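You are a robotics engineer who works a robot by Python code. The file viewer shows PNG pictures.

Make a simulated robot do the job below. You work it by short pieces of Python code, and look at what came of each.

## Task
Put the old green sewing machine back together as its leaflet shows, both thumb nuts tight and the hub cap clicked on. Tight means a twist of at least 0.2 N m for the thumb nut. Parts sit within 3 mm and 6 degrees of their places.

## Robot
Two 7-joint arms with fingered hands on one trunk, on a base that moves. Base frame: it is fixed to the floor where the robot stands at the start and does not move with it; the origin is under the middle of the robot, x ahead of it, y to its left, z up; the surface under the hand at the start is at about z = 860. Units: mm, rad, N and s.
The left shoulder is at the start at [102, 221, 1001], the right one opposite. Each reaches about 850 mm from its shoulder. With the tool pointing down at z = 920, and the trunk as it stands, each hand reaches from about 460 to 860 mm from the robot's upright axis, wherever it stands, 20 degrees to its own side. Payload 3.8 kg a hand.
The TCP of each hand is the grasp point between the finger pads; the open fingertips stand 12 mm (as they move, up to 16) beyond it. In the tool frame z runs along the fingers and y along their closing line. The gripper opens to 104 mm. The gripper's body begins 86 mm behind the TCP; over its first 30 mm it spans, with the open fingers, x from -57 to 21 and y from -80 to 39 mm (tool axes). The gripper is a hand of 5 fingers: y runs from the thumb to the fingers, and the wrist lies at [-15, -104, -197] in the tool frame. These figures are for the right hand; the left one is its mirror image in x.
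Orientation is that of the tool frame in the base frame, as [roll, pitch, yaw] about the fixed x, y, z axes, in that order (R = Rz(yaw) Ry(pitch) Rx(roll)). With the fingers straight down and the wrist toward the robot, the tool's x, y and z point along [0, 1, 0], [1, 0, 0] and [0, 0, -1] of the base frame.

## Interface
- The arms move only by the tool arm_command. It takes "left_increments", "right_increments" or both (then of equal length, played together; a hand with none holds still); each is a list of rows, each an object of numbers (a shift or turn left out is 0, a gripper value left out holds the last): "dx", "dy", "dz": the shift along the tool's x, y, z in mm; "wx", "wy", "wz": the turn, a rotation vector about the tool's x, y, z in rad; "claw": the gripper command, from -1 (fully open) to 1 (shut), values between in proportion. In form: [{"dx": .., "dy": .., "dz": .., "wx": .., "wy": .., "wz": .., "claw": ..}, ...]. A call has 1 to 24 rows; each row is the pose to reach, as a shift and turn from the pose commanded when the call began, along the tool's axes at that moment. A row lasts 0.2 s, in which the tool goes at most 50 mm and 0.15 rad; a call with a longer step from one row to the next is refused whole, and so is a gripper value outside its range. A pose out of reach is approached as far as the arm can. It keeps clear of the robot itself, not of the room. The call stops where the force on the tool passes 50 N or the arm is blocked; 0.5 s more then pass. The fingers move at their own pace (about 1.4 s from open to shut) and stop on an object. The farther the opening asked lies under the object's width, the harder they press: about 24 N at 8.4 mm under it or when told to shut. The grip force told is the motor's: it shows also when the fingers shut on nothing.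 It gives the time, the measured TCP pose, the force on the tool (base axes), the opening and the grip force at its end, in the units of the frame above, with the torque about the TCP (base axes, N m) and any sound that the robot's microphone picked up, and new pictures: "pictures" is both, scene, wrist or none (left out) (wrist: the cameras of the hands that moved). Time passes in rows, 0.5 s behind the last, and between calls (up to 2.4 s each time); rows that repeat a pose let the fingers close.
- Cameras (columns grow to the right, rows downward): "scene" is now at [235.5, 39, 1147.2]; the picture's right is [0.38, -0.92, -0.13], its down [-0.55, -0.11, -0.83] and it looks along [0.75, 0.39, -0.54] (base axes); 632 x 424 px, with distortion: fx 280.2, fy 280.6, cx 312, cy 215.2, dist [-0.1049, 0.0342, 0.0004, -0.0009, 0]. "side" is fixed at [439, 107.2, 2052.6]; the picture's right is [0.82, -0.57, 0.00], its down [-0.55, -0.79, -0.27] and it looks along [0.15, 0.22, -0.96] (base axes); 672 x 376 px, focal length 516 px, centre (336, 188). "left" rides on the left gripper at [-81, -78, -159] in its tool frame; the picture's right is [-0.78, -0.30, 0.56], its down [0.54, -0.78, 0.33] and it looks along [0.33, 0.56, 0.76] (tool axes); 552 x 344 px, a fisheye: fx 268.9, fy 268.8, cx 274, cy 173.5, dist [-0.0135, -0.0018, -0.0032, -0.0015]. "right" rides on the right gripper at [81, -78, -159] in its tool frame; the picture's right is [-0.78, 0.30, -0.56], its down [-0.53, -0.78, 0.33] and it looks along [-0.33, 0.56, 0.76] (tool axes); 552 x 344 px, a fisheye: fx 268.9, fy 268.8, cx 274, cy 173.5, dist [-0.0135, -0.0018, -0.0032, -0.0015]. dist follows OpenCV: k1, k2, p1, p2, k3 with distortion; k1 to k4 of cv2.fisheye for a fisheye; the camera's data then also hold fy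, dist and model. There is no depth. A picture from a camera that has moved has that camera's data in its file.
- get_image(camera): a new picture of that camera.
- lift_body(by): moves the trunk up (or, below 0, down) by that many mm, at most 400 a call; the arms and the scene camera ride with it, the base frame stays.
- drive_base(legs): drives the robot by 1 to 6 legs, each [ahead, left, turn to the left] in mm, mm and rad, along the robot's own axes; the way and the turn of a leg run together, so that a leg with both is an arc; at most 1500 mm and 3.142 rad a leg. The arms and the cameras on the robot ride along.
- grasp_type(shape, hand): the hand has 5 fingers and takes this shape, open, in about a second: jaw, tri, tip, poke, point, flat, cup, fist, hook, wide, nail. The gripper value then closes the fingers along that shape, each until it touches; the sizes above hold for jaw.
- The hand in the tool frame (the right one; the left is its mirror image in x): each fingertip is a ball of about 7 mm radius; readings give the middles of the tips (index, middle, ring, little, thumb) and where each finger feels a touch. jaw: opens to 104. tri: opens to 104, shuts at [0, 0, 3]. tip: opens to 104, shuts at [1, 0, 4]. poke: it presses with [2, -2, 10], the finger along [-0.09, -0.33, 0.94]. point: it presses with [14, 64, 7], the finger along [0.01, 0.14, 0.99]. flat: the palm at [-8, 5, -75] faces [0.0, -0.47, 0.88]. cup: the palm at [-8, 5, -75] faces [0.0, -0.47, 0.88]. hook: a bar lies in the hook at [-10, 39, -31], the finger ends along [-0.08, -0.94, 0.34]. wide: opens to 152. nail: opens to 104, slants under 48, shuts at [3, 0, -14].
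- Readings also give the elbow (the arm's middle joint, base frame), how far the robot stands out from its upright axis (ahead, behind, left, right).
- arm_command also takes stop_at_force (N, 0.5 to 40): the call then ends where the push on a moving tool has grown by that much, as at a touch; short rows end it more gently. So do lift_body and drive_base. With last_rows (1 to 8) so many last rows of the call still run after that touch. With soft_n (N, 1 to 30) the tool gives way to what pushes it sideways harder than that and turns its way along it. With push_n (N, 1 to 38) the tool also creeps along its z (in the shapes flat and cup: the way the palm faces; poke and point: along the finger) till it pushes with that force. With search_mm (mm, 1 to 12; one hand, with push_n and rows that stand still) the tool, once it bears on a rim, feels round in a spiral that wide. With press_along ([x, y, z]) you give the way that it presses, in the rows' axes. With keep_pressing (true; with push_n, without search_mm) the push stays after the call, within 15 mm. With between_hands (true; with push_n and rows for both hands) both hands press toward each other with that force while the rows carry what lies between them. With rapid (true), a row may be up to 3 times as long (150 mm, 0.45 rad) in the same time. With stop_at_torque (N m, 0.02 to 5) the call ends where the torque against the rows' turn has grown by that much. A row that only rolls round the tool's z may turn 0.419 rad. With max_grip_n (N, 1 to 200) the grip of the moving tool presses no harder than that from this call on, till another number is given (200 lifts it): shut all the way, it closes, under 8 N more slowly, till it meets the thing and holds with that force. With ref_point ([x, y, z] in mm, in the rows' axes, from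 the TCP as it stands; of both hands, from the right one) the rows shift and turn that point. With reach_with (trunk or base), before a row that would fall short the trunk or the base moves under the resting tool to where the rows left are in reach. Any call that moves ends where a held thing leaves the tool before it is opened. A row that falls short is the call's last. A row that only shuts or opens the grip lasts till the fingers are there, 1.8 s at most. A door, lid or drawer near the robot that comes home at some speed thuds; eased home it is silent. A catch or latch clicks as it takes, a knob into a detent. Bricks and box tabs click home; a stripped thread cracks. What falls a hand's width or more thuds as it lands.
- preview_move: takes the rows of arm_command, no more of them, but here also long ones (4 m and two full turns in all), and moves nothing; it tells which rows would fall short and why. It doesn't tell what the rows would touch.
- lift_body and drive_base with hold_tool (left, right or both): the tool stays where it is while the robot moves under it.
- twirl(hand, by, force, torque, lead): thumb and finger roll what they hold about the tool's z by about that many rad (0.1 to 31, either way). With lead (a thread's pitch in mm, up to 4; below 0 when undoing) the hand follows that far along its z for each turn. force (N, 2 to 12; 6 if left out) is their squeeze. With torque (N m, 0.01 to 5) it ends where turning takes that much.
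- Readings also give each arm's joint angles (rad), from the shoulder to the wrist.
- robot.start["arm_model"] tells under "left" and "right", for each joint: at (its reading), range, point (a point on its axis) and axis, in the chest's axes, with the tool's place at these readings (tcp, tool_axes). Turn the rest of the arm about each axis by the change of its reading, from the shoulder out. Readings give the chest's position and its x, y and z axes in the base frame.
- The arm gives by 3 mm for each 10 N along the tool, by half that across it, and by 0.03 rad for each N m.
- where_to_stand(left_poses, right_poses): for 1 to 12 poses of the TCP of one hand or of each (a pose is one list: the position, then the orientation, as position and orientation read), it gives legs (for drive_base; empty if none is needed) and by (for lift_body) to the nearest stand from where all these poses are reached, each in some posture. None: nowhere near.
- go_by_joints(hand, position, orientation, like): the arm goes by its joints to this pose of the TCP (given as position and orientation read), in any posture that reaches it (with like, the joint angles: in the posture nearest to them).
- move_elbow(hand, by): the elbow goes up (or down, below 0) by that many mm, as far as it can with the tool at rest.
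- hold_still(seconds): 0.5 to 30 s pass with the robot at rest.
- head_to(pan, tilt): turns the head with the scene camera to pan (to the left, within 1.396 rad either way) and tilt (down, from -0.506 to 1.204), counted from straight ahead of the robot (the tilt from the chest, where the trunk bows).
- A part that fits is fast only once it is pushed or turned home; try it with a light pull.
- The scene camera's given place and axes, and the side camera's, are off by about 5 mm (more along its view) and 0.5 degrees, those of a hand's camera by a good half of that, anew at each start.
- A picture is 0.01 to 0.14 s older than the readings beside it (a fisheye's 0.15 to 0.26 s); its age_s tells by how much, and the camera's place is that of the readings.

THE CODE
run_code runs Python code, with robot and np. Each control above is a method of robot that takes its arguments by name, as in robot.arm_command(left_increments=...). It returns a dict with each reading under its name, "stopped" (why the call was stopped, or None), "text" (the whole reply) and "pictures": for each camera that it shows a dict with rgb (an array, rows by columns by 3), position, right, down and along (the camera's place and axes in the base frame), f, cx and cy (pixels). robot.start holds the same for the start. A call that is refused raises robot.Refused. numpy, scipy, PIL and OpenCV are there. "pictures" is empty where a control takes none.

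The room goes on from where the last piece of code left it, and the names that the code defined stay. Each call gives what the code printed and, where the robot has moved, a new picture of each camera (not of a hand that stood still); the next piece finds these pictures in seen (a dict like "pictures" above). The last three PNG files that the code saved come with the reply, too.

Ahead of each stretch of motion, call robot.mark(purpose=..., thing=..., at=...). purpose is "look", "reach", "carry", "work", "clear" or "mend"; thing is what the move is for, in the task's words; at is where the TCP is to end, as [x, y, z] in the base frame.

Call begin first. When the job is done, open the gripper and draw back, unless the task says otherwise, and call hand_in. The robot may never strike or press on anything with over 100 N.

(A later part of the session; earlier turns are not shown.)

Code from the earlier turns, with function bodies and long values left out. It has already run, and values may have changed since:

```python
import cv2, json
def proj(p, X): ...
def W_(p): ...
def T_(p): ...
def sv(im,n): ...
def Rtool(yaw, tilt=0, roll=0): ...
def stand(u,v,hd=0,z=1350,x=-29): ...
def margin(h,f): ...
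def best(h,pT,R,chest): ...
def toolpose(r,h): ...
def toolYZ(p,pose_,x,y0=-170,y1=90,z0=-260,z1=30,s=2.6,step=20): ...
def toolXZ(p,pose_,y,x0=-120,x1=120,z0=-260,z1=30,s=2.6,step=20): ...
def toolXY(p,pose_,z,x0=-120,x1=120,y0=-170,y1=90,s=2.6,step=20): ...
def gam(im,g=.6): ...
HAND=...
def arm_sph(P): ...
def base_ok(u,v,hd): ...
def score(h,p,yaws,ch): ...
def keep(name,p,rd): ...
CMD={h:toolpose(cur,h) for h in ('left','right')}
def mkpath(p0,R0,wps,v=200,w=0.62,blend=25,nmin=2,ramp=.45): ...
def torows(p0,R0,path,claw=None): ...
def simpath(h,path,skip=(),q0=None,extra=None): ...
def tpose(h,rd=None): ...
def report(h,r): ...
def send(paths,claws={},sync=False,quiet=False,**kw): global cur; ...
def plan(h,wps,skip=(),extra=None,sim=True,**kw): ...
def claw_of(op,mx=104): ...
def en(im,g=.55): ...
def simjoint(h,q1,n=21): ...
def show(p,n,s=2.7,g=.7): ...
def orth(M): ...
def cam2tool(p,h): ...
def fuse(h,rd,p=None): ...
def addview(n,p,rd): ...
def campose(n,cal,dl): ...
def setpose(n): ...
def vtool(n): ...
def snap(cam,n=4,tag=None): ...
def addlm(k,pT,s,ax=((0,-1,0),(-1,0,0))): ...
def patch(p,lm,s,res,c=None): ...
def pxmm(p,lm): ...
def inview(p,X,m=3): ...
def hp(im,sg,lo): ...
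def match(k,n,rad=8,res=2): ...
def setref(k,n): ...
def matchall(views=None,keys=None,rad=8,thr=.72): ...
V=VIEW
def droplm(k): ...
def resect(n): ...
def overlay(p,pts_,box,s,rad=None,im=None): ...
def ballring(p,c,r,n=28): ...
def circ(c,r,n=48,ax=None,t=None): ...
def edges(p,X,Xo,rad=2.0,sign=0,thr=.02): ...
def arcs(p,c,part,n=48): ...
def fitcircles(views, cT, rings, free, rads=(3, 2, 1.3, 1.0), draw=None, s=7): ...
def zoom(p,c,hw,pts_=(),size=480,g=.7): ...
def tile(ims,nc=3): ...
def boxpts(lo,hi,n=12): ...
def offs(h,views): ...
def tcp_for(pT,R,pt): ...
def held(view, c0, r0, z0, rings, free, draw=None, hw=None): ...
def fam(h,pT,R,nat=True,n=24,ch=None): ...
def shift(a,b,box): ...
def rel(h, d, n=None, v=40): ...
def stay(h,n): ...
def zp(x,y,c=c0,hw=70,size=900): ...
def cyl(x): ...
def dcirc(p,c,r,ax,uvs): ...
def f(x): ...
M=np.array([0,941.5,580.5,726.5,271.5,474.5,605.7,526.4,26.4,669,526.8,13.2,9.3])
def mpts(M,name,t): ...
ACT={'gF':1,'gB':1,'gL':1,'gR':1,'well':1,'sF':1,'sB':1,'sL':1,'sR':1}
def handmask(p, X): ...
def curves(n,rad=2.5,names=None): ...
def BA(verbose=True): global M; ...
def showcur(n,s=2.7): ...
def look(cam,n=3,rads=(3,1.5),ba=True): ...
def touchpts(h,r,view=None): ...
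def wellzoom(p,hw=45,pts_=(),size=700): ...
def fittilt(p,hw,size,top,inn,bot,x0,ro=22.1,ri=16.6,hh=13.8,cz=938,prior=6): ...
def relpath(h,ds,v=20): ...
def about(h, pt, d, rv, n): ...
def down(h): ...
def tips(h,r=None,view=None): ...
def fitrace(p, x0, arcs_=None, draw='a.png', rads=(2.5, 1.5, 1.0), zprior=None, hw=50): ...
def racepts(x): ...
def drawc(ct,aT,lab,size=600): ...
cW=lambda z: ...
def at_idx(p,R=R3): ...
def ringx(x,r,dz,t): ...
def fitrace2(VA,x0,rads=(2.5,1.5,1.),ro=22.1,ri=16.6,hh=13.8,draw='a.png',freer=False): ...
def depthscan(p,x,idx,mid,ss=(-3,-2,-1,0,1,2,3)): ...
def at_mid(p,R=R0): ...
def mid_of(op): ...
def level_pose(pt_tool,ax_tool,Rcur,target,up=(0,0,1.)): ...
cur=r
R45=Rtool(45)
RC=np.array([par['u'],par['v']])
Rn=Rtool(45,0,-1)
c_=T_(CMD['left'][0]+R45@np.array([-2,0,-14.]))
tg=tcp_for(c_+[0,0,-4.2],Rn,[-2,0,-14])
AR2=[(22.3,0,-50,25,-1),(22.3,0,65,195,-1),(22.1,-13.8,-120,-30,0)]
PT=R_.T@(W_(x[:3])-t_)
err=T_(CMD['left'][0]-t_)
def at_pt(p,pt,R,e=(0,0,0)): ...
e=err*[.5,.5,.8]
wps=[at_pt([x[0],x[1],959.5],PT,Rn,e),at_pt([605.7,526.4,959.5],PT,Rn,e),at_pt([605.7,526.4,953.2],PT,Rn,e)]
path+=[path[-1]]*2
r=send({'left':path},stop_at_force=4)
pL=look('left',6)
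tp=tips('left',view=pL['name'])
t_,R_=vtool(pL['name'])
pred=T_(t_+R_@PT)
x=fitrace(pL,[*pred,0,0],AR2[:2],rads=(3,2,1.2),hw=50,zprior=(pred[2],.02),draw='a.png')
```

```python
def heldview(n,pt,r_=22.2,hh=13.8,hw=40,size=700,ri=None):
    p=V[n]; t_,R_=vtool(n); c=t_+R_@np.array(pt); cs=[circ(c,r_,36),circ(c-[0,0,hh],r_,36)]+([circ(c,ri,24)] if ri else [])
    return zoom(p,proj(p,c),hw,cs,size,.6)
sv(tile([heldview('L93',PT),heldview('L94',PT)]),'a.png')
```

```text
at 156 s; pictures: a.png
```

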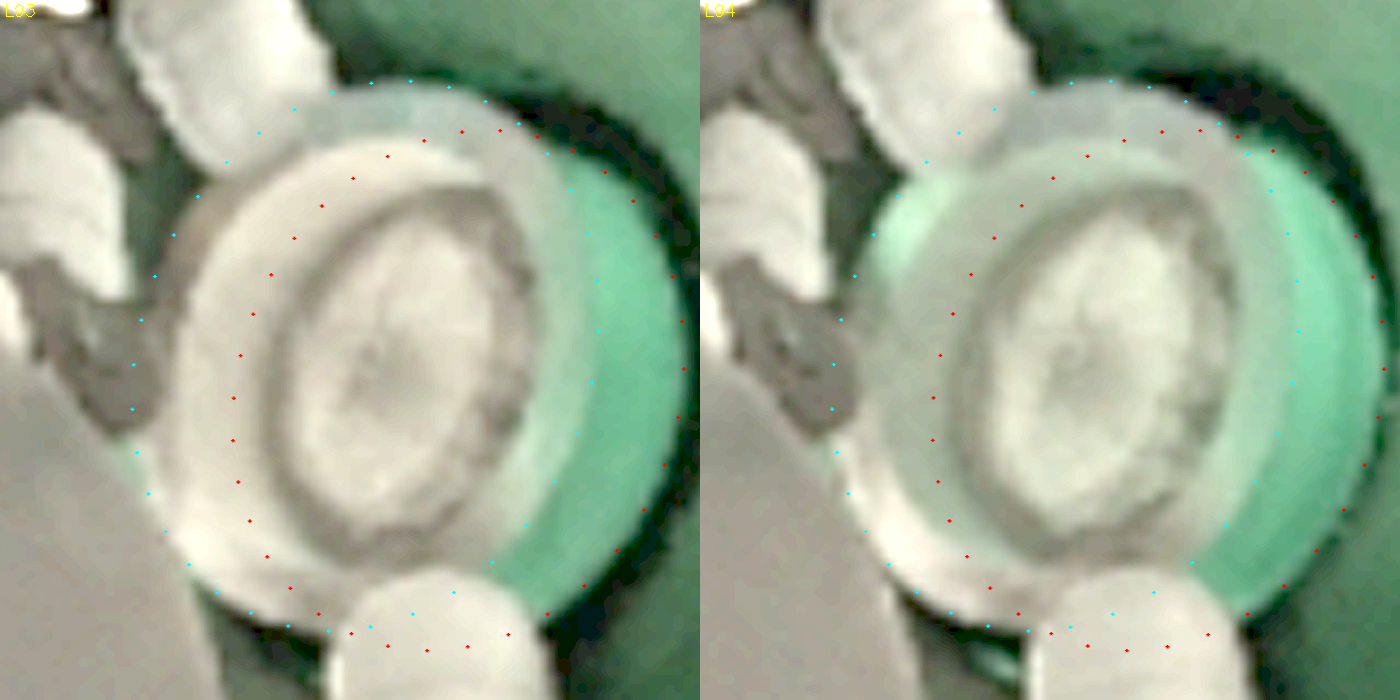

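```python
PT=np.array([-2.88,.25,-13.83])
path=relpath('left',[[.6,.4,-.3],[.6,.4,-1.6]],v=3); path+=[path[-1]]*2; print(len(path))
r=send({'left':path},stop_at_force=6)
print(r['left_fingertips'],r.get('left_touch'))
pL=look('left',6); tp=tips('left',view=pL['name']); print(tp[[0,4]])
t_,R_=vtool(pL['name']); pred=T_(t_+R_@PT); print('pred',pred)
sv(tile([heldview('L94',PT),heldview(pL['name'],PT)]),'a.png')
```

```text
7
left t=157.7 T [602.82 527.1  935.4 ] yaw 45.3 z [ 0.01  0.01 -1.  ] F [-0.28 -1.68  4.  ] Tq [-0.09  0.06 -0.01] open 37.4 grip 7.0 stop: None | cmd-meas [ 1.02  0.73 -2.16] 0.41
    {'left_mean force': [-0.44, 0.17, 2.72], 'left_touch': [[-1.1, 21.3, -13.2], None, None, None, [-0.6, -24.3, -11.4]], 'right_mean force': [-0.04, -0.01, 0.17], "left joints allow a turn about the tool's z of": [4.712, -0.698]}
[[-2.6, 26.3, -13.8], [8.3, -2.5, -59.9], [25.7, -4.4, -65.6], [37.3, -6.2, -71.3], [-1.5, -27.5, -14.9]] [[-1.1, 21.3, -13.2], None, None, None, [-0.6, -24.3, -11.4]]
view L95
 tcp [602.83 527.79 934.94] cmd-act [ 1.01  0.04 -1.69] tilt [12.01  6.3 ] pts 4 crv 108
[[623.01 544.57 949.08]
 [584.38 507.09 949.48]]
pred [604.89 525.85 948.78]
at 158 s; pictures: scene, side, a.png
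```

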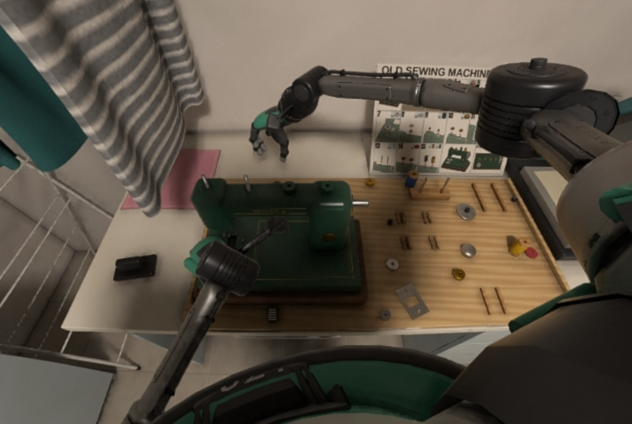

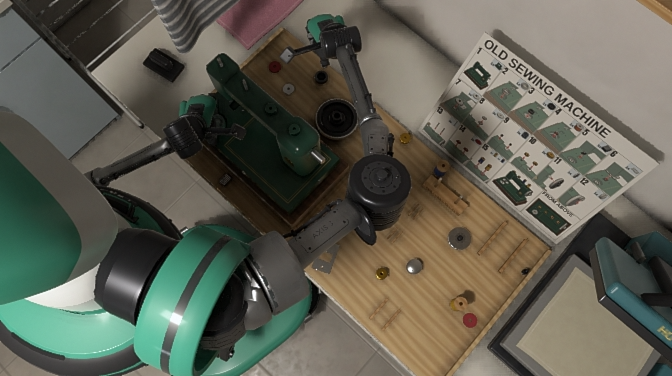

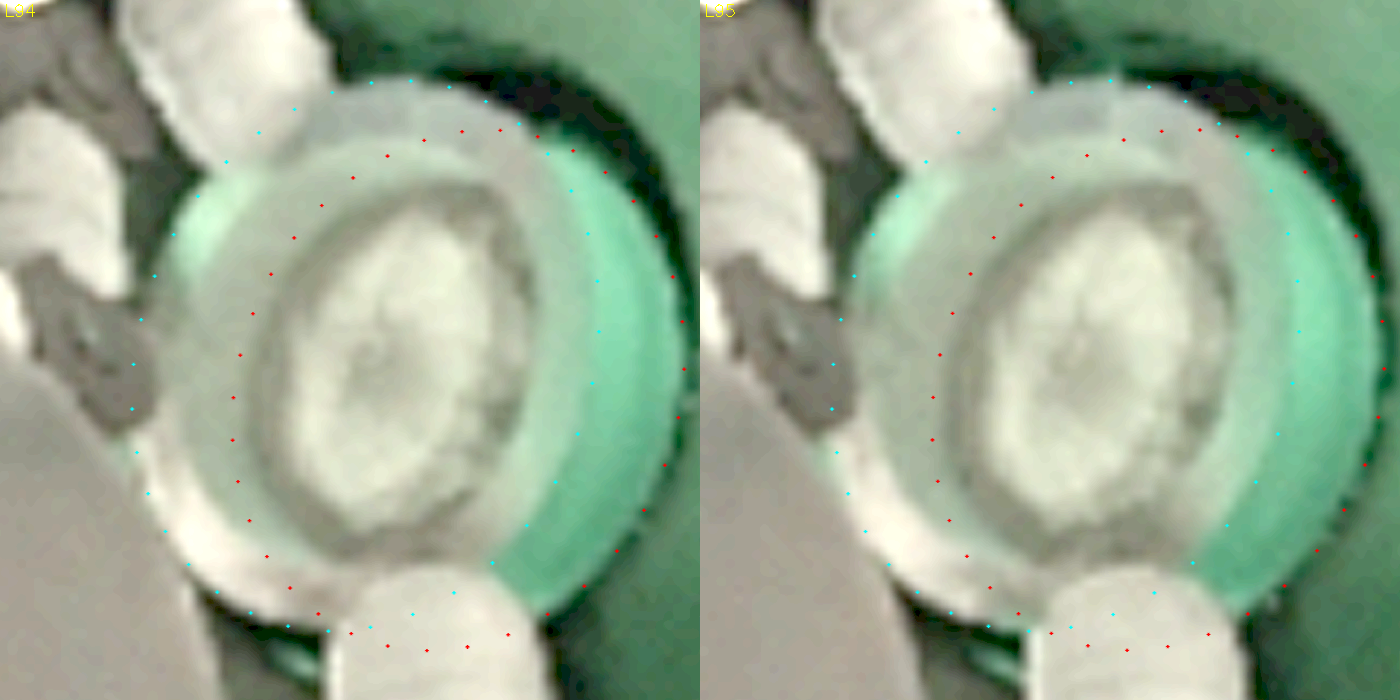

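```python
path=relpath('left',[[0,.35,2.0]],v=5); path+=[path[-1]]*3; print(len(path))
r=send({'left':path})
print(r['left_fingertips'],r.get('left_touch'))
pL=look('left',6); tp=tips('left',view=pL['name']); print(tp[[0,4]])
t_,R_=vtool(pL['name']); pred=T_(t_+R_@PT); print('pred',pred)
sv(tile([heldview('L94',PT),heldview(pL['name'],PT)]),'a.png')
```

```text
7
left t=159.1 T [602.93 527.59 935.6 ] yaw 45.3 z [ 0.01  0.01 -1.  ] F [ 0.65 -0.76  1.3 ] Tq [-0.02  0.05  0.  ] open 37.6 grip 6.4 stop: None | cmd-meas [ 0.91  0.59 -0.36] 0.41
    {'left_mean force': [-0.53, -0.57, 1.54], 'left_touch': [[-0.9, 21.0, -13.5], None, None, None, [-1.8, -23.7, -11.3]], 'right_mean force': [-0.22, 0.03, -0.44], "left joints allow a turn about the tool's z of": [4.712, -0.698]}
[[-2.6, 26.3, -13.8], [8.3, -2.5, -59.9], [25.7, -4.4, -65.6], [37.3, -6.2, -71.3], [-1.5, -27.5, -14.9]] [[-0.9, 21.0, -13.5], None, None, None, [-1.8, -23.7, -11.3]]
view L96
 tcp [602.91 528.39 935.12] cmd-act [ 0.94 -0.22  0.12] tilt [12.26  7.6 ] pts 4 crv 108
[[623.08 545.16 949.3 ]
 [584.46 507.67 949.64]]
pred [604.96 526.44 948.97]
at 159 s; pictures: scene, side, a.png
```

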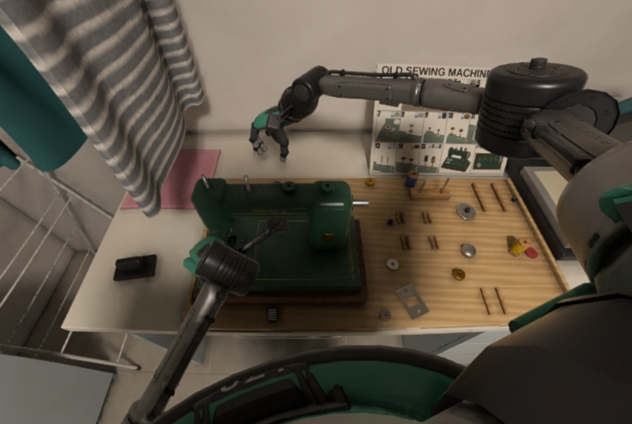

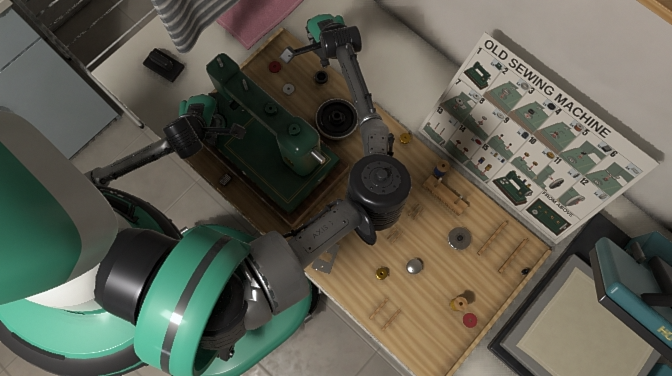

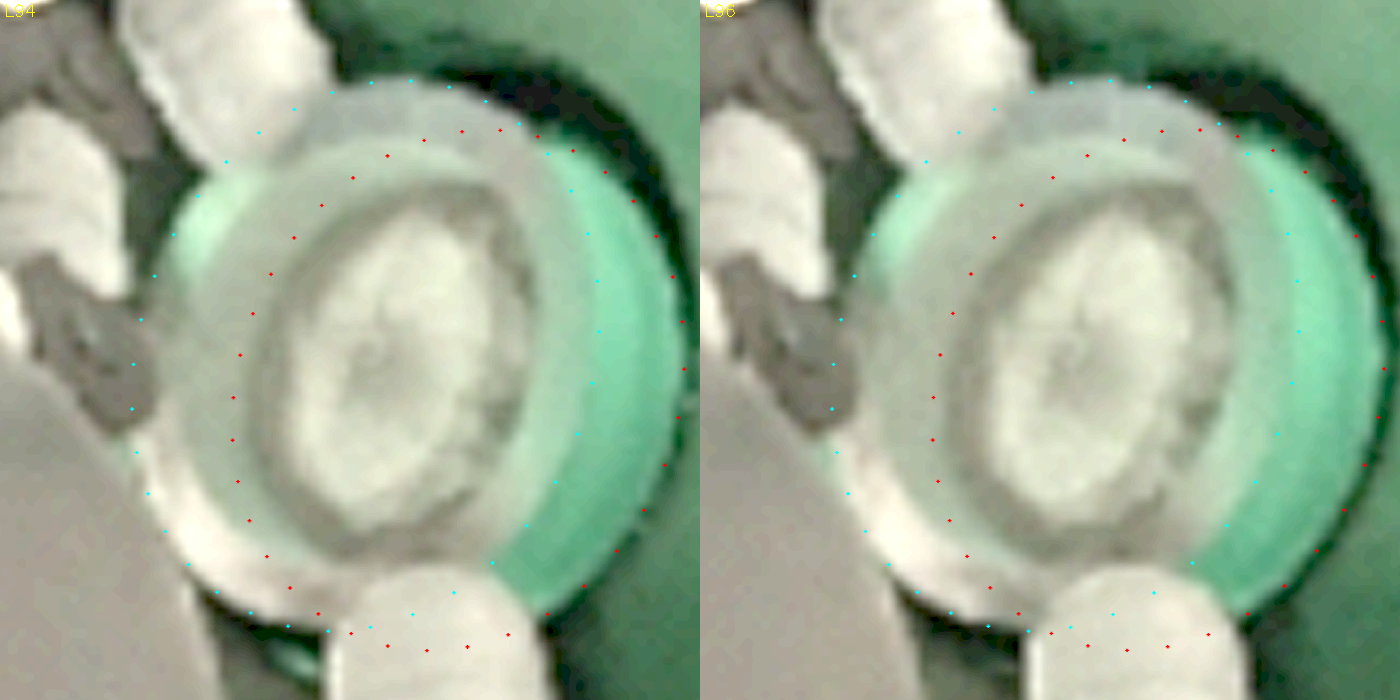

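```python
path=relpath('left',[[0.2,0,1.3]],v=5); path+=[path[-1]]*3; print(len(path))
r=send({'left':path})
print(r['left_fingertips'],r.get('left_touch'))
pL=look('left',6); tp=tips('left',view=pL['name']); print(tp[[0,4]])
t_,R_=vtool(pL['name']); pred=T_(t_+R_@PT); print('pred',pred)
sv(tile([heldview('L94',PT),heldview(pL['name'],PT)]),'a.png')
```

```text
6
left t=160.4 T [604.54 528.35 935.8 ] yaw 45.3 z [ 0.01  0.01 -1.  ] F [-1.58  0.26 -0.9 ] Tq [ 0.01 -0.04 -0.02] open 37.6 grip 7.5 stop: None | cmd-meas [-0.5  -0.17  0.74] 0.38
    {'left_mean force': [-0.13, 0.05, -0.63], 'left_touch': [[-1.0, 21.5, -14.5], None, None, None, [-1.7, -21.9, -14.5]], 'right_mean force': [0.04, -0.02, -0.36], "left joints allow a turn about the tool's z of": [4.712, -0.698]}
[[-2.6, 26.3, -13.8], [8.3, -2.5, -59.9], [25.7, -4.4, -65.6], [37.3, -6.2, -71.3], [-1.5, -27.5, -14.9]] [[-1.0, 21.5, -14.5], None, None, None, [-1.7, -21.9, -14.5]]
view L97
 tcp [604.2  528.5  935.81] cmd-act [-0.16 -0.32  0.74] tilt [13.13  9.35] pts 4 crv 109
[[624.37 545.23 950.03]
 [585.73 507.76 950.27]]
pred [606.24 526.52 949.65]
at 160 s; pictures: scene, side, a.png
```

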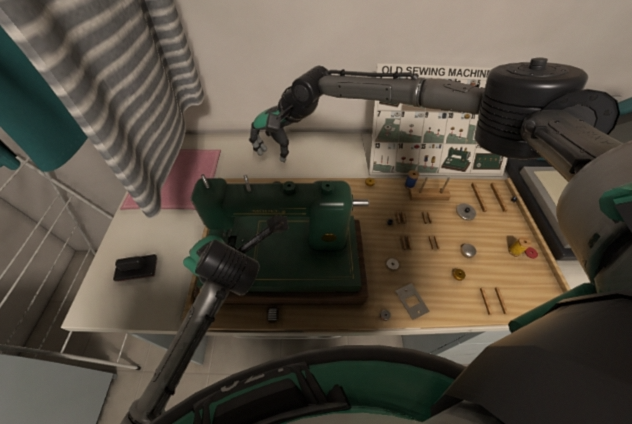

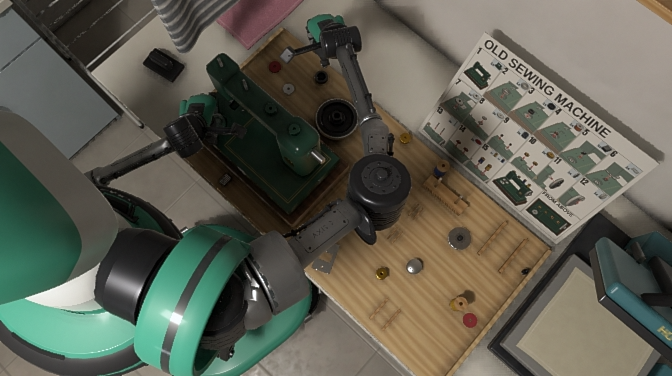

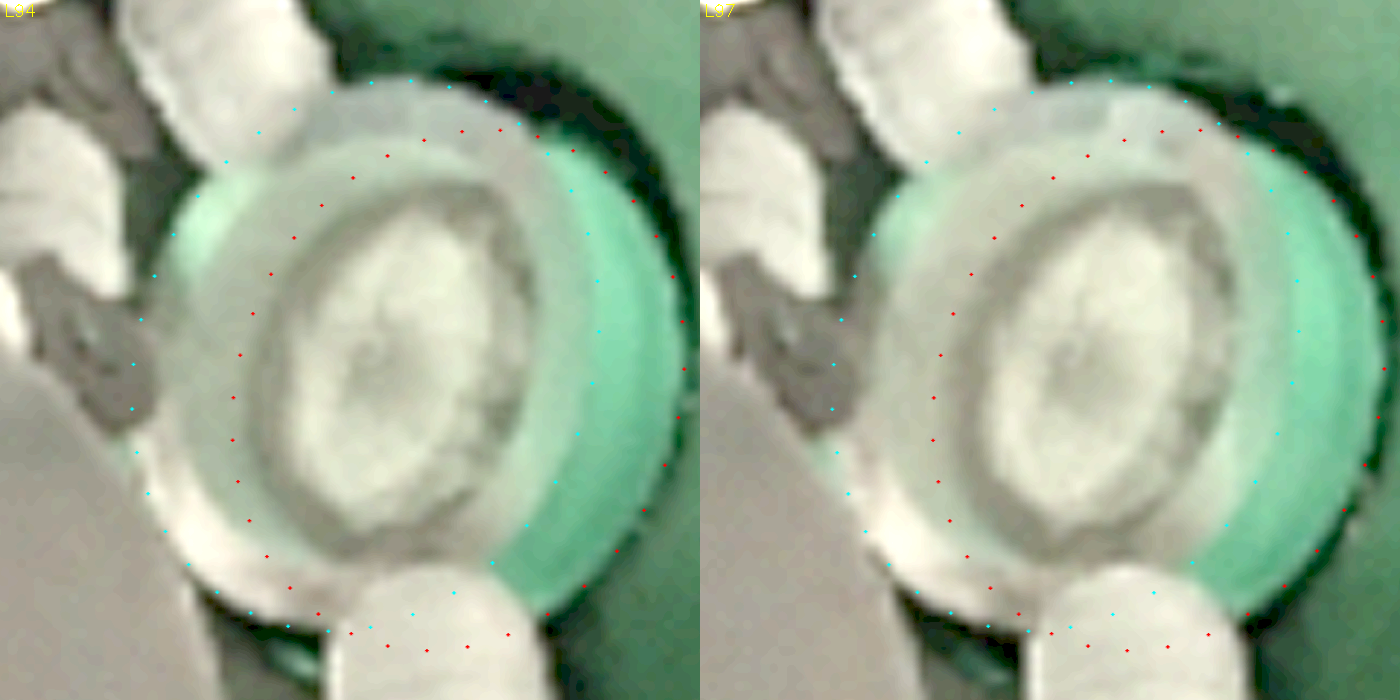

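```python
path=relpath('left',[[-0.5,-0.1,-0.2]],v=5); path+=[path[-1]]*3; print(len(path))
r=send({'left':path},{'left':1.0},max_grip_n=2.5)
print(r['left_fingertips'],r.get('left_touch'))
pL=look('left',6); tp=tips('left',view=pL['name']); print(tp[[0,4]])
t_,R_=vtool(pL['name']); pred=T_(t_+R_@PT); print('pred',pred)
def imshift(n0,n1,c,hw=16):
    # sub-pixel shift of the patch round pixel c between two pictures of one hand camera
    g=lambda n:cv2.cvtColor(V[n]['rgb'].astype(np.uint8),cv2.COLOR_RGB2GRAY).astype(np.float32)
    a,b=g(n0),g(n1); x0,y0=int(c[0]),int(c[1]); T=a[y0-hw:y0+hw,x0-hw:x0+hw]; Wm=np.array([[1,0,x0-hw],[0,1,y0-hw]],np.float32)
    cc,Wm=cv2.findTransformECC(T,b,Wm,cv2.MOTION_TRANSLATION,(3,100,1e-5),None,1); return cc,Wm[:,2]-[x0-hw,y0-hw]
cpx=proj(pL,t_+R_@(PT+[0,0,6])); print(imshift('L97',pL['name'],cpx), imshift('L93',pL['name'],cpx))
print('px per mm',[proj(pL,t_+R_@(PT+[0,0,6]+d))-cpx for d in np.eye(3)])
sv(tile([heldview('L97',PT),heldview(pL['name'],PT)]),'a.png')
```

```text
5
left t=161.9 T [602.93 528.92 936.3 ] yaw 45.3 z [ 0.01  0.01 -1.  ] F [-1.    0.12  0.2 ] Tq [ 0.03 -0.01  0.01] open 37.9 grip 2.4 stop: None | cmd-meas [ 0.62 -0.84  0.04] 0.38
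    {'left_mean force': [-0.04, 0.04, -0.54], 'left_touch': [[-1.0, 20.8, -13.5], None, None, None, [-1.9, -22.0, -13.5]], 'right_mean force': [0.08, 0.08, -0.03], "left joints allow a turn about the tool's z of": [4.712, -0.698]}
[[-0.6, 26.8, -13.2], [9.4, -4.2, -53.5], [25.3, -5.3, -60.8], [37.6, -7.1, -66.3], [-2.1, -28.3, -14.5]] [[-1.0, 20.8, -13.5], None, None, None, [-1.9, -22.0, -13.5]]
view L98
 tcp [603.48 528.56 935.67] cmd-act [ 0.06 -0.48  0.67] tilt [13.13  9.22] pts 4 crv 107
[[622.58 547.07 949.29]
 [584.89 506.83 949.73]]
pred [605.52 526.58 949.51]
(0.9568458211538019, array([ 0.84, -0.39])) (0.8409755090631361, array([ 0.5 , -0.62]))
px per mm [array([-1.11,  0.66]), array([-0.42, -1.22]), array([0.79, 0.27])]
at 162 s; pictures: scene, side, a.png
```

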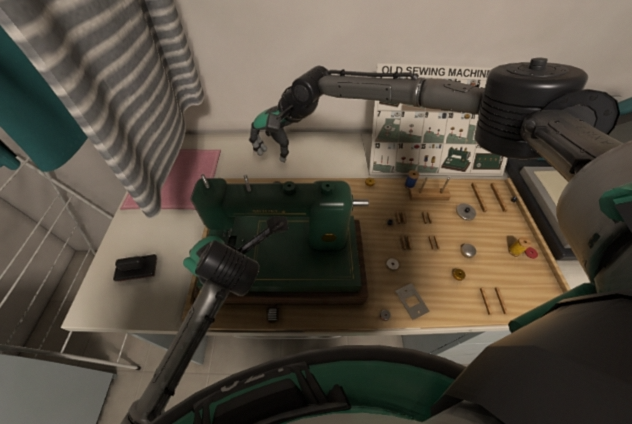

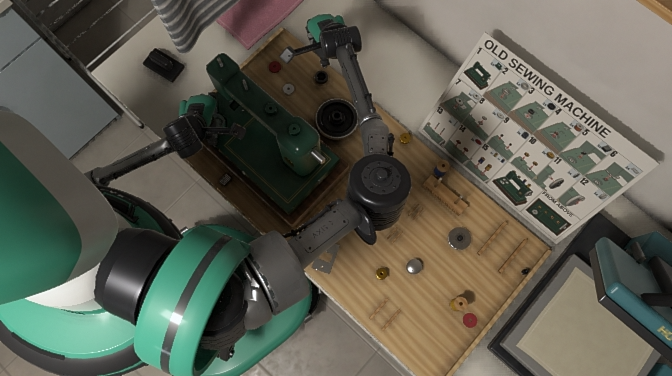

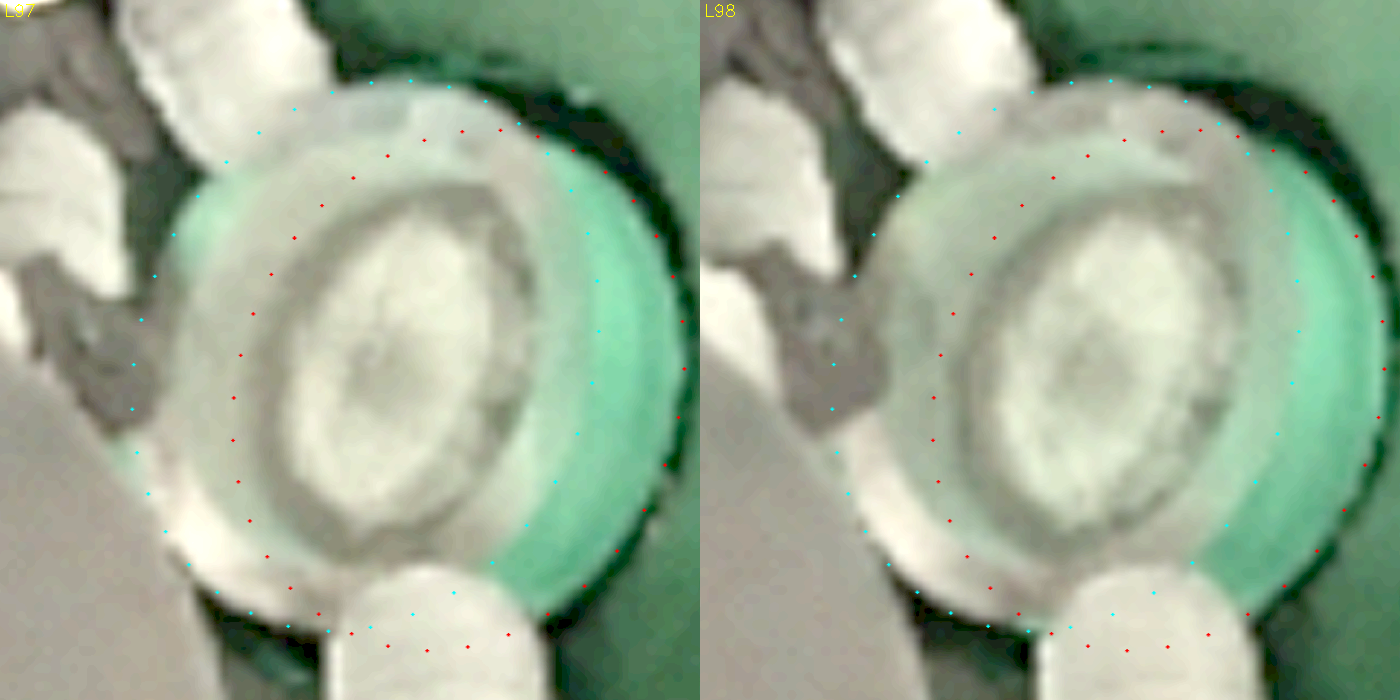

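```python
path=relpath('left',[[-0.45,0.45,0]],v=5); path+=[path[-1]]*2
r=send({'left':path})
pL=look('left',6); t_,R_=vtool(pL['name']); cc,sh=imshift('L98',pL['name'],cpx); pred=T_(t_+R_@(PT+[-.7,0,0])); off=pred[:2]-[605.7,526.4]; print('pred',pred,off,sh)
if np.linalg.norm(off-[-.15,.15])<.45 and np.linalg.norm(sh)<.4:
    robot.mark(purpose='clear',thing='hook race',at=CMD['left'][0].tolist())
    r=send({'left':stay('left',1)},{'left':claw_of(50)},max_grip_n=12)
    print(r['text'][-400:])
    pL=look('left',4)
sv(wellzoom(pL,50,[circ(W_([605.7,526.4,930.3]),22.1,36)],size=800),'a.png')
```

```text
left t=162.8 T [602.91 528.82 936.1 ] yaw 45.3 z [ 0.01  0.01 -1.  ] F [ 0.5  0.4 -0.5] Tq [-0.03  0.02 -0.01] open 39.5 grip 2.9 stop: None | cmd-meas [ 0.19 -0.29  0.24] 0.38
    {'left_mean force': [-0.26, 0.07, -0.54], 'left_touch': [[-0.7, 22.1, -13.9], None, None, None, [-1.3, -21.3, -15.3]], 'right_mean force': [0.13, 0.2, -0.19], "left joints allow a turn about the tool's z of": [4.712, -0.698]}
view L99
 tcp [603.42 528.51 935.43] cmd-act [-0.32  0.02  0.91] tilt [13.11  9.69] pts 5 crv 109
pred [605.96 526.04 949.27] [ 0.26 -0.36] [-0.74  0.07]
at 163 s; pictures: scene, side, a.png
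```

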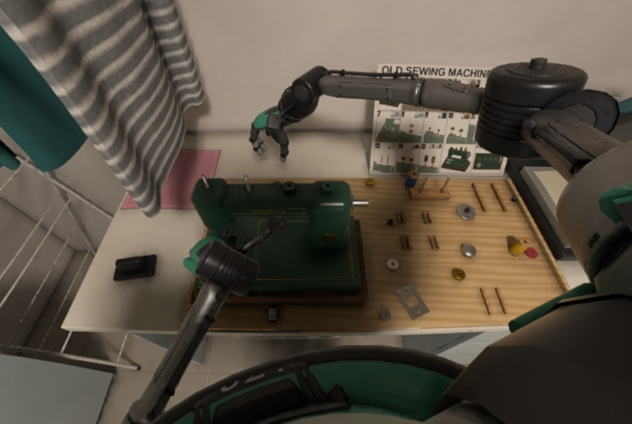

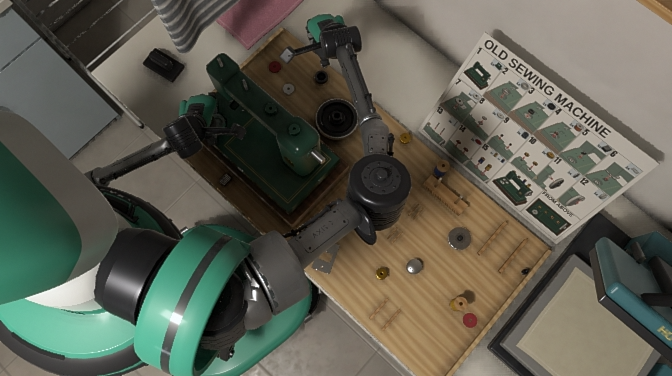

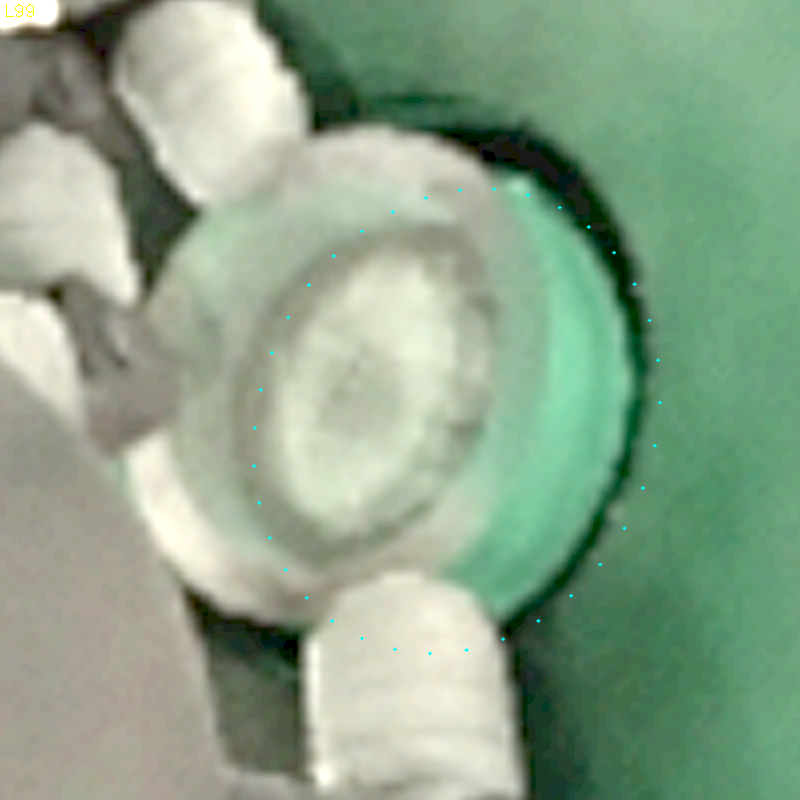

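```python
pL=look('left',6); t_,R_=vtool(pL['name'])
J=np.array([proj(pL,t_+R_@(PT+[0,0,6]+d))-proj(pL,t_+R_@(PT+[0,0,6])) for d in np.eye(3)]).T
for ref in ('L97','L94','L98'):
    cc,sh=imshift(ref,pL['name'],cpx); d=np.linalg.solve(J[:,:2],sh); base=PT+([-.7,0,0] if ref=='L98' else 0)
    print(ref,round(cc,2),sh,d,T_(t_+R_@(base+np.r_[d,0])))
x=fitrace(pL,[605.8,526.5,949.3,0,0],[(22.3,0,-50,25,-1),(22.3,0,65,100,-1),(22.3,0,150,195,-1)],rads=(1.5,1.2),hw=50,zprior=(T_(t_+R_@PT)[2],.02),draw='b.png')
sv(tile([heldview('L97',PT),heldview(pL['name'],PT)]),'a.png')
print(cur['clock'],cur['left_opening'],cur['left_finger_force'])
```

```text
view L100
 tcp [603.4  528.52 935.43] cmd-act [-0.31  0.01  0.91] tilt [13.17  9.7 ] pts 5 crv 109
L97 0.96 [ 0.11 -0.3 ] [-0.16  0.16] [605.67 526.53 949.27]
L94 0.97 [ 0.13 -0.11] [-0.13  0.02] [605.55 526.46 949.27]
L98 0.98 [-0.71  0.09] [0.55 0.23] [605.71 526.59 949.27]
[605.73 526.83 949.27   0.02   0.01] n 33 med 0.12 tilt 1.0
 bottom centre off [-0.19  0.31  1.17]
162.8 39.5 2.9
at 163 s; pictures: b.png, a.png
```

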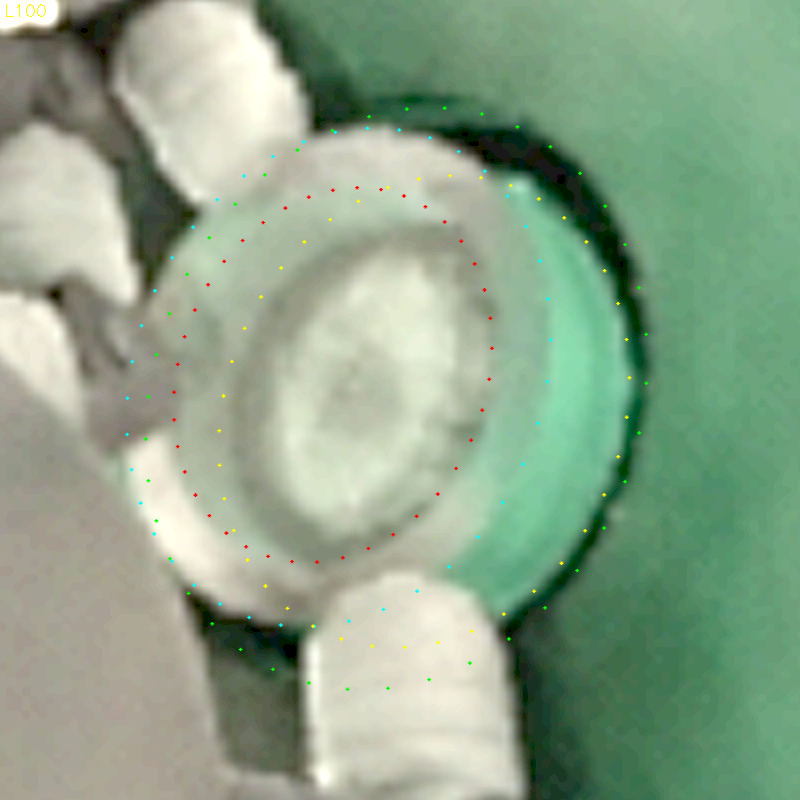

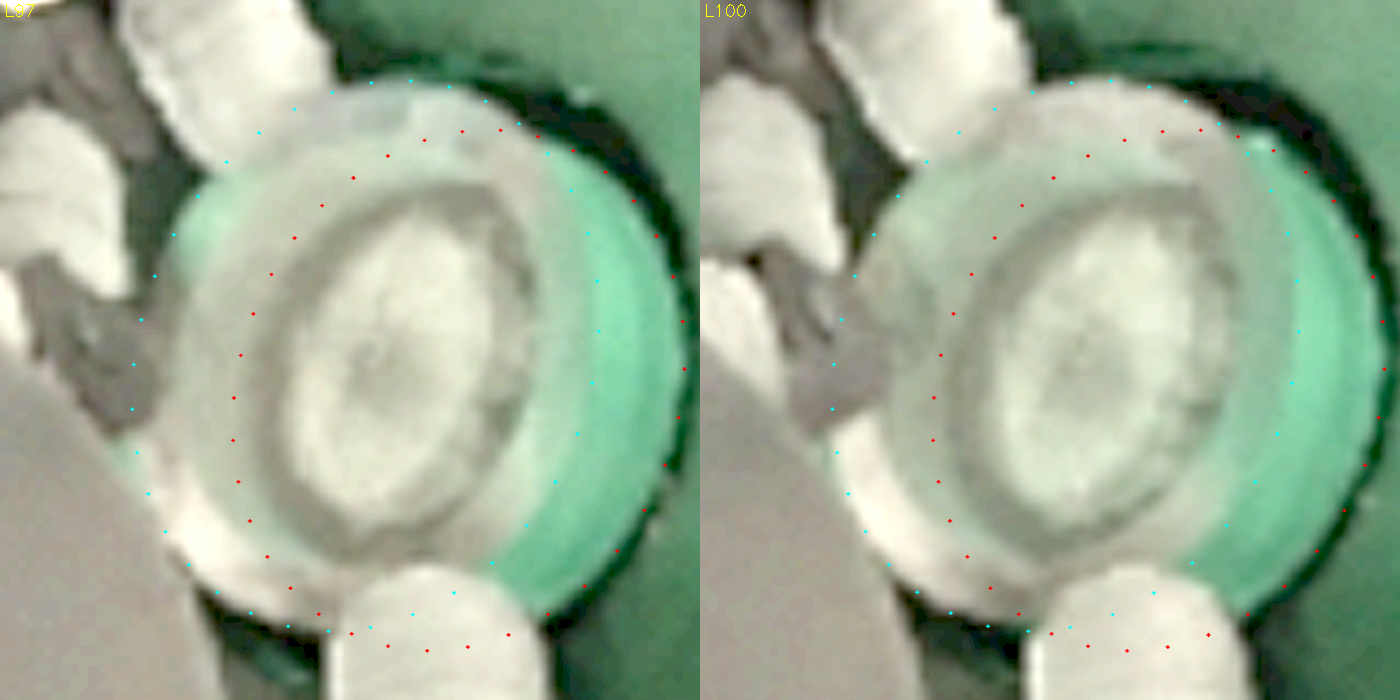

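```python
robot.mark(purpose='clear',thing='hook race',at=CMD['left'][0].tolist())
r=send({'left':stay('left',1)},{'left':claw_of(52)},max_grip_n=12)
print(r['text'][-300:]); print({k:v for k,v in r.items() if 'sound' in k or 'hear' in k})
pL=look('left',4)
sv(wellzoom(pL,50,[circ(W_([605.7,526.4,930.3]),22.1,36),circ(W_([605.7,526.4,930.3]),16.6,36)],size=800),'a.png')
```

```text
left t=164.3 T [606.6  529.73 939.3 ] yaw 45.3 z [ 0.01  0.01 -1.  ] F [2.2  3.81 8.5 ] Tq [-0.18  0.2  -0.06] open 52.2 grip 0.1 stop: None | cmd-meas [-3.5  -1.2  -2.96] 0.52
    {'left_mean force': [0.67, 1.27, 3.31], 'left_touch': [None, None, None, None, [4.0, -28.5, -3.0]], 'right_mean force': [0.0, 0.12, -0.01], "left joints allow a turn about the tool's z of": [4.712, -0.698]}
, -0.698]
trunk travel left (down, up): [-419.0, 37.0]
robot x, y, heading: [194.1, 403.5, 0.571]
stands out: [660.0, 356.0, 339.0, 430.0]
chest position: [169.6, 391.6, 1349.9]
chest axes: [[0.8396, 0.5432, -0.0047], [-0.5432, 0.8396, -0.0003], [0.0038, 0.0028, 1.0]]
head pan, tilt: [-0.351, 0.948]
{}
view L101
 tcp [605.24 529.66 939.27] cmd-act [1.36 0.06 0.03] tilt [15.5   5.92] pts 3 crv 117
at 164 s; pictures: scene, left, side, a.png
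```

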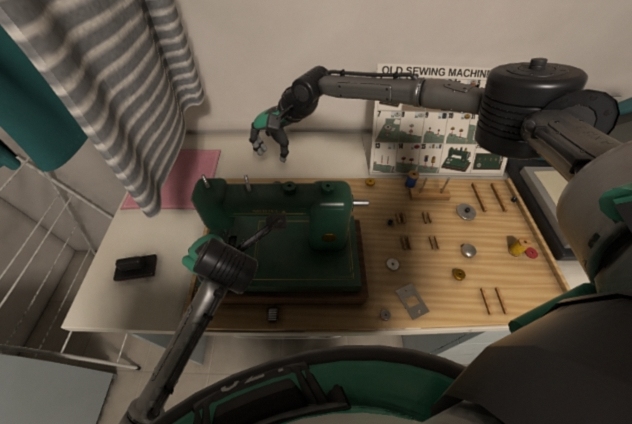

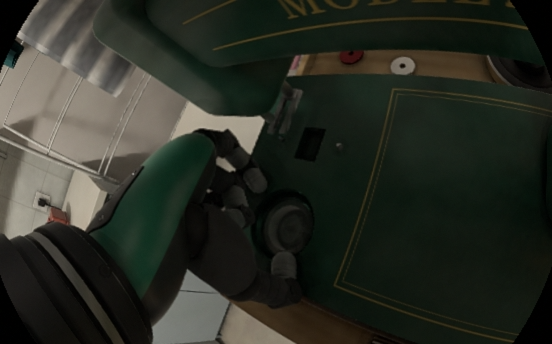

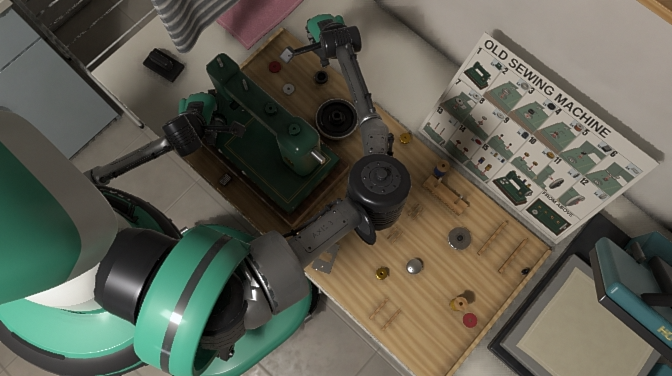

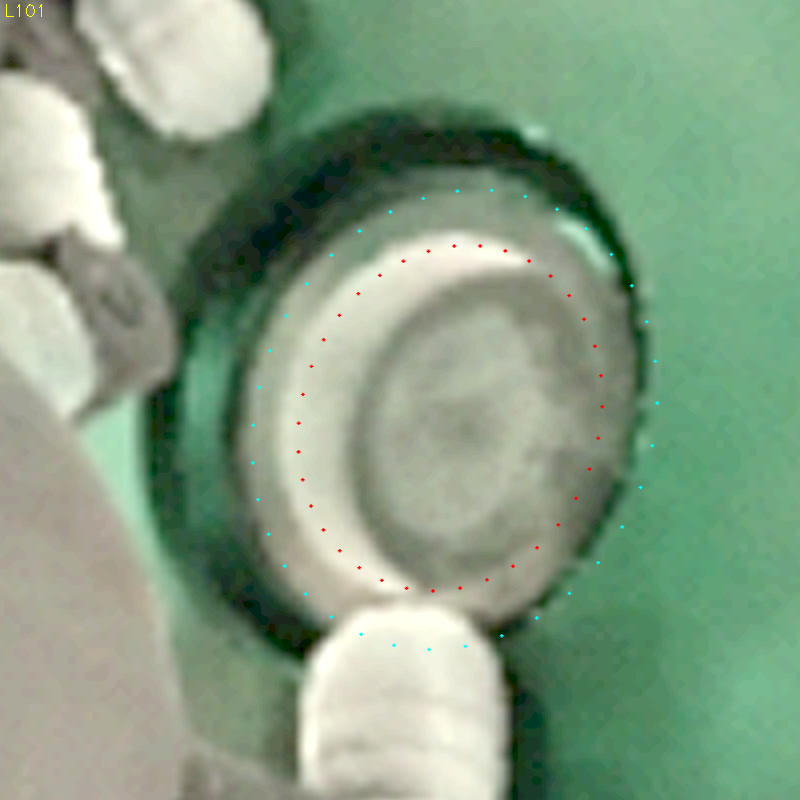

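```python
CMD['left']=path[-1]
p0=T_(CMD['left'][0])
wps=[(p0+[0,0,14],Rn),([585,515,975],Rtool(38))]
path=plan('left',wps,v=70,blend=6); path+=[path[-1]]; print(len(path))
robot.mark(purpose='clear',thing='hook race',at=path[-1][0].tolist())
r=send({'left':path})
pL=look('left',6)
par=fitcircles(['L101',pL['name']],[605.7,526.4],{'top':[22.2,932.5,{'*':(20,190)},-1],'in':[17.0,'top.z',{'*':(20,170)},0]},['u','v','top.z','in.r'],draw='a.png')
print(HAND)
```

```text
sim left rows 6 ik True hand (10.2, 'head', 14, 1) arm (130.2, 'head', 11, 0) jmargin 0.29 elbow [ 226.  619. 1062.] q [ 0.04  0.23 -0.8   2.16 -0.4  -1.71  1.03]
 preview: every row is in reach
7
left t=165.9 T [585.63 515.52 975.3 ] yaw 38.1 z [ 0.01 -0.01 -1.  ] F [-0.51  0.01  0.6 ] Tq [-0.01 -0.03  0.01] open 52.7 grip 0.1 stop: None | cmd-meas [-0.63 -0.52 -0.3 ] 0.49
    {"left joints allow a turn about the tool's z of": [4.712, -0.698]}
view L102
 tcp [586.13 516.52 973.67] cmd-act [-1.13 -1.52  1.33] tilt [ 6.5  -2.48] pts 4 crv 139
{'u': 605.48, 'v': 528.53, 'top.z': 929.34, 'in.r': 17.67} n 73 med 0.21
[[ -15.  -104.  -197.    44. ]
 [ -15.   -80.  -165.    34. ]
 [ -15.   -62.  -140.    33. ]
 [ -15.   -45.  -120.    28. ]
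 [   2.   -20.  -108.    18. ]
 [ -18.   -20.  -108.    18. ]
 [ -39.   -20.  -104.    18. ]
 [   4.     5.   -93.    16. ]
 [ -16.     5.   -93.    16. ]
 [ -41.     5.   -86.    16. ]
 [   8.    28.   -80.    13. ]
 [ -11.    28.   -82.    13. ]
 [ -28.    25.   -78.    13. ]
 [ -46.    18.   -72.    12. ]
 [   8.    33.   -58.    10. ]
 [   8.    39.   -34.     9.5]
 [ -11.    24.   -37.     9. ]
 [ -10.    -2.   -37.     8. ]
 [ -26.    21.   -43.     9. ]
 [ -25.    -3.   -44.     8. ]
 [ -40.    15.   -48.     9. ]
 [ -37.    -4.   -52.     8. ]
 [   0.   -28.   -85.    19. ]
 [   0.   -32.   -55.    12. ]
 [   0.   -30.   -28.    10. ]
 [  86.   -86.  -169.    23. ]
 [  55.   -86.  -168.    10. ]
 [  30.   -86.  -166.    12. ]]
at 166 s; pictures: scene, left, side, a.png
```

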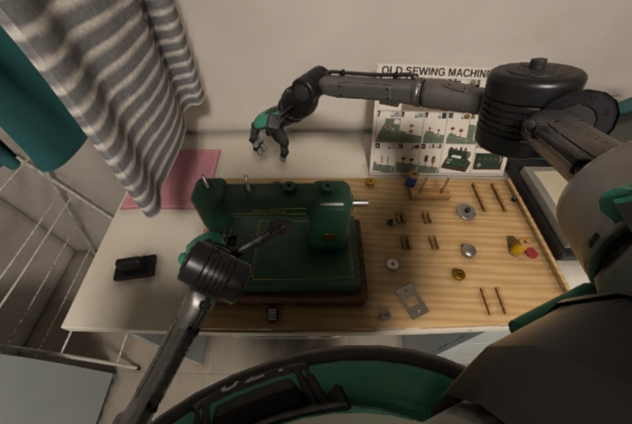

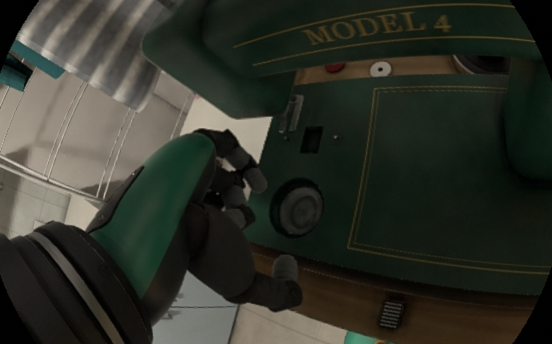

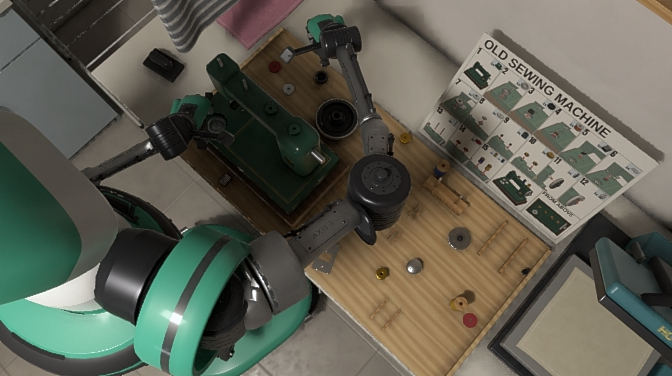

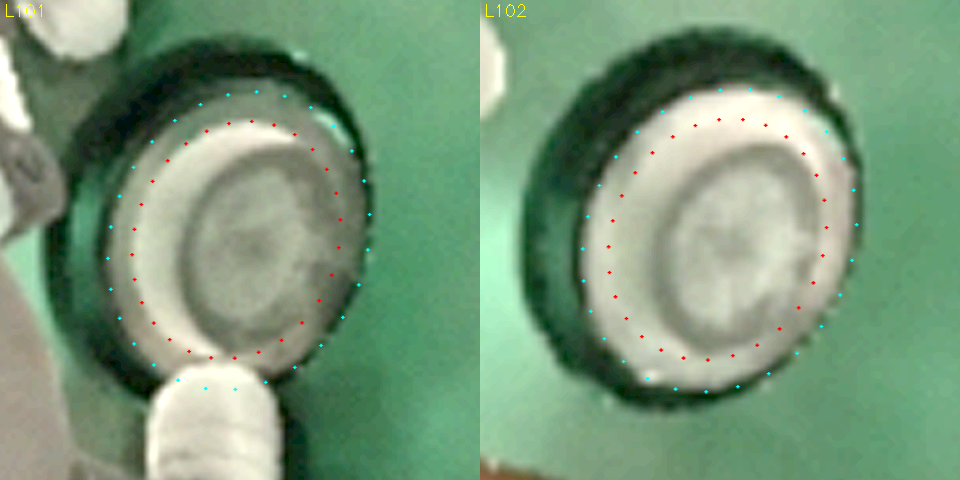

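```python
x=fitrace2({'L101':[(22.2,0,-10,185,-1),(17.5,0,-10,180,-1)],'L102':[(22.2,0,-20,230,-1)]},[605.6,527,931.5,0,0],ro=22.2,ri=17.5); racepts(x)
pD=snap('side',4); pS=snap('scene',4)
sv(tile([wellzoom(pD,22,size=600),wellzoom(pS,30,size=600)]),'b.png')
print(ACT, M)
```

```text
[605.56 529.23 929.51   0.01   0.05  -0.  ] n 153 med 0.19 tilt 2.8
   high top [602.99 507.3  930.59] radial 19.3
   high bot [602.91 506.63 916.81] radial 20.0
   low top [608.13 551.15 928.43] radial -24.9
   low inner [607.49 545.69 928.7 ] radial -19.4
   low bot [608.05 550.48 914.65] radial -24.2
[-0.12 -0.99]
view D103
view S104
{'gF': 1, 'gB': 1, 'gL': 1, 'gR': 1, 'well': 1, 'sF': 1, 'sB': 1, 'sL': 1, 'sR': 1} [  0.8  941.85 581.54 722.16 271.4  472.45 605.8  526.68  26.76 669.77 526.77  13.28   9.33]
at 166 s; pictures: a.png, b.png
```

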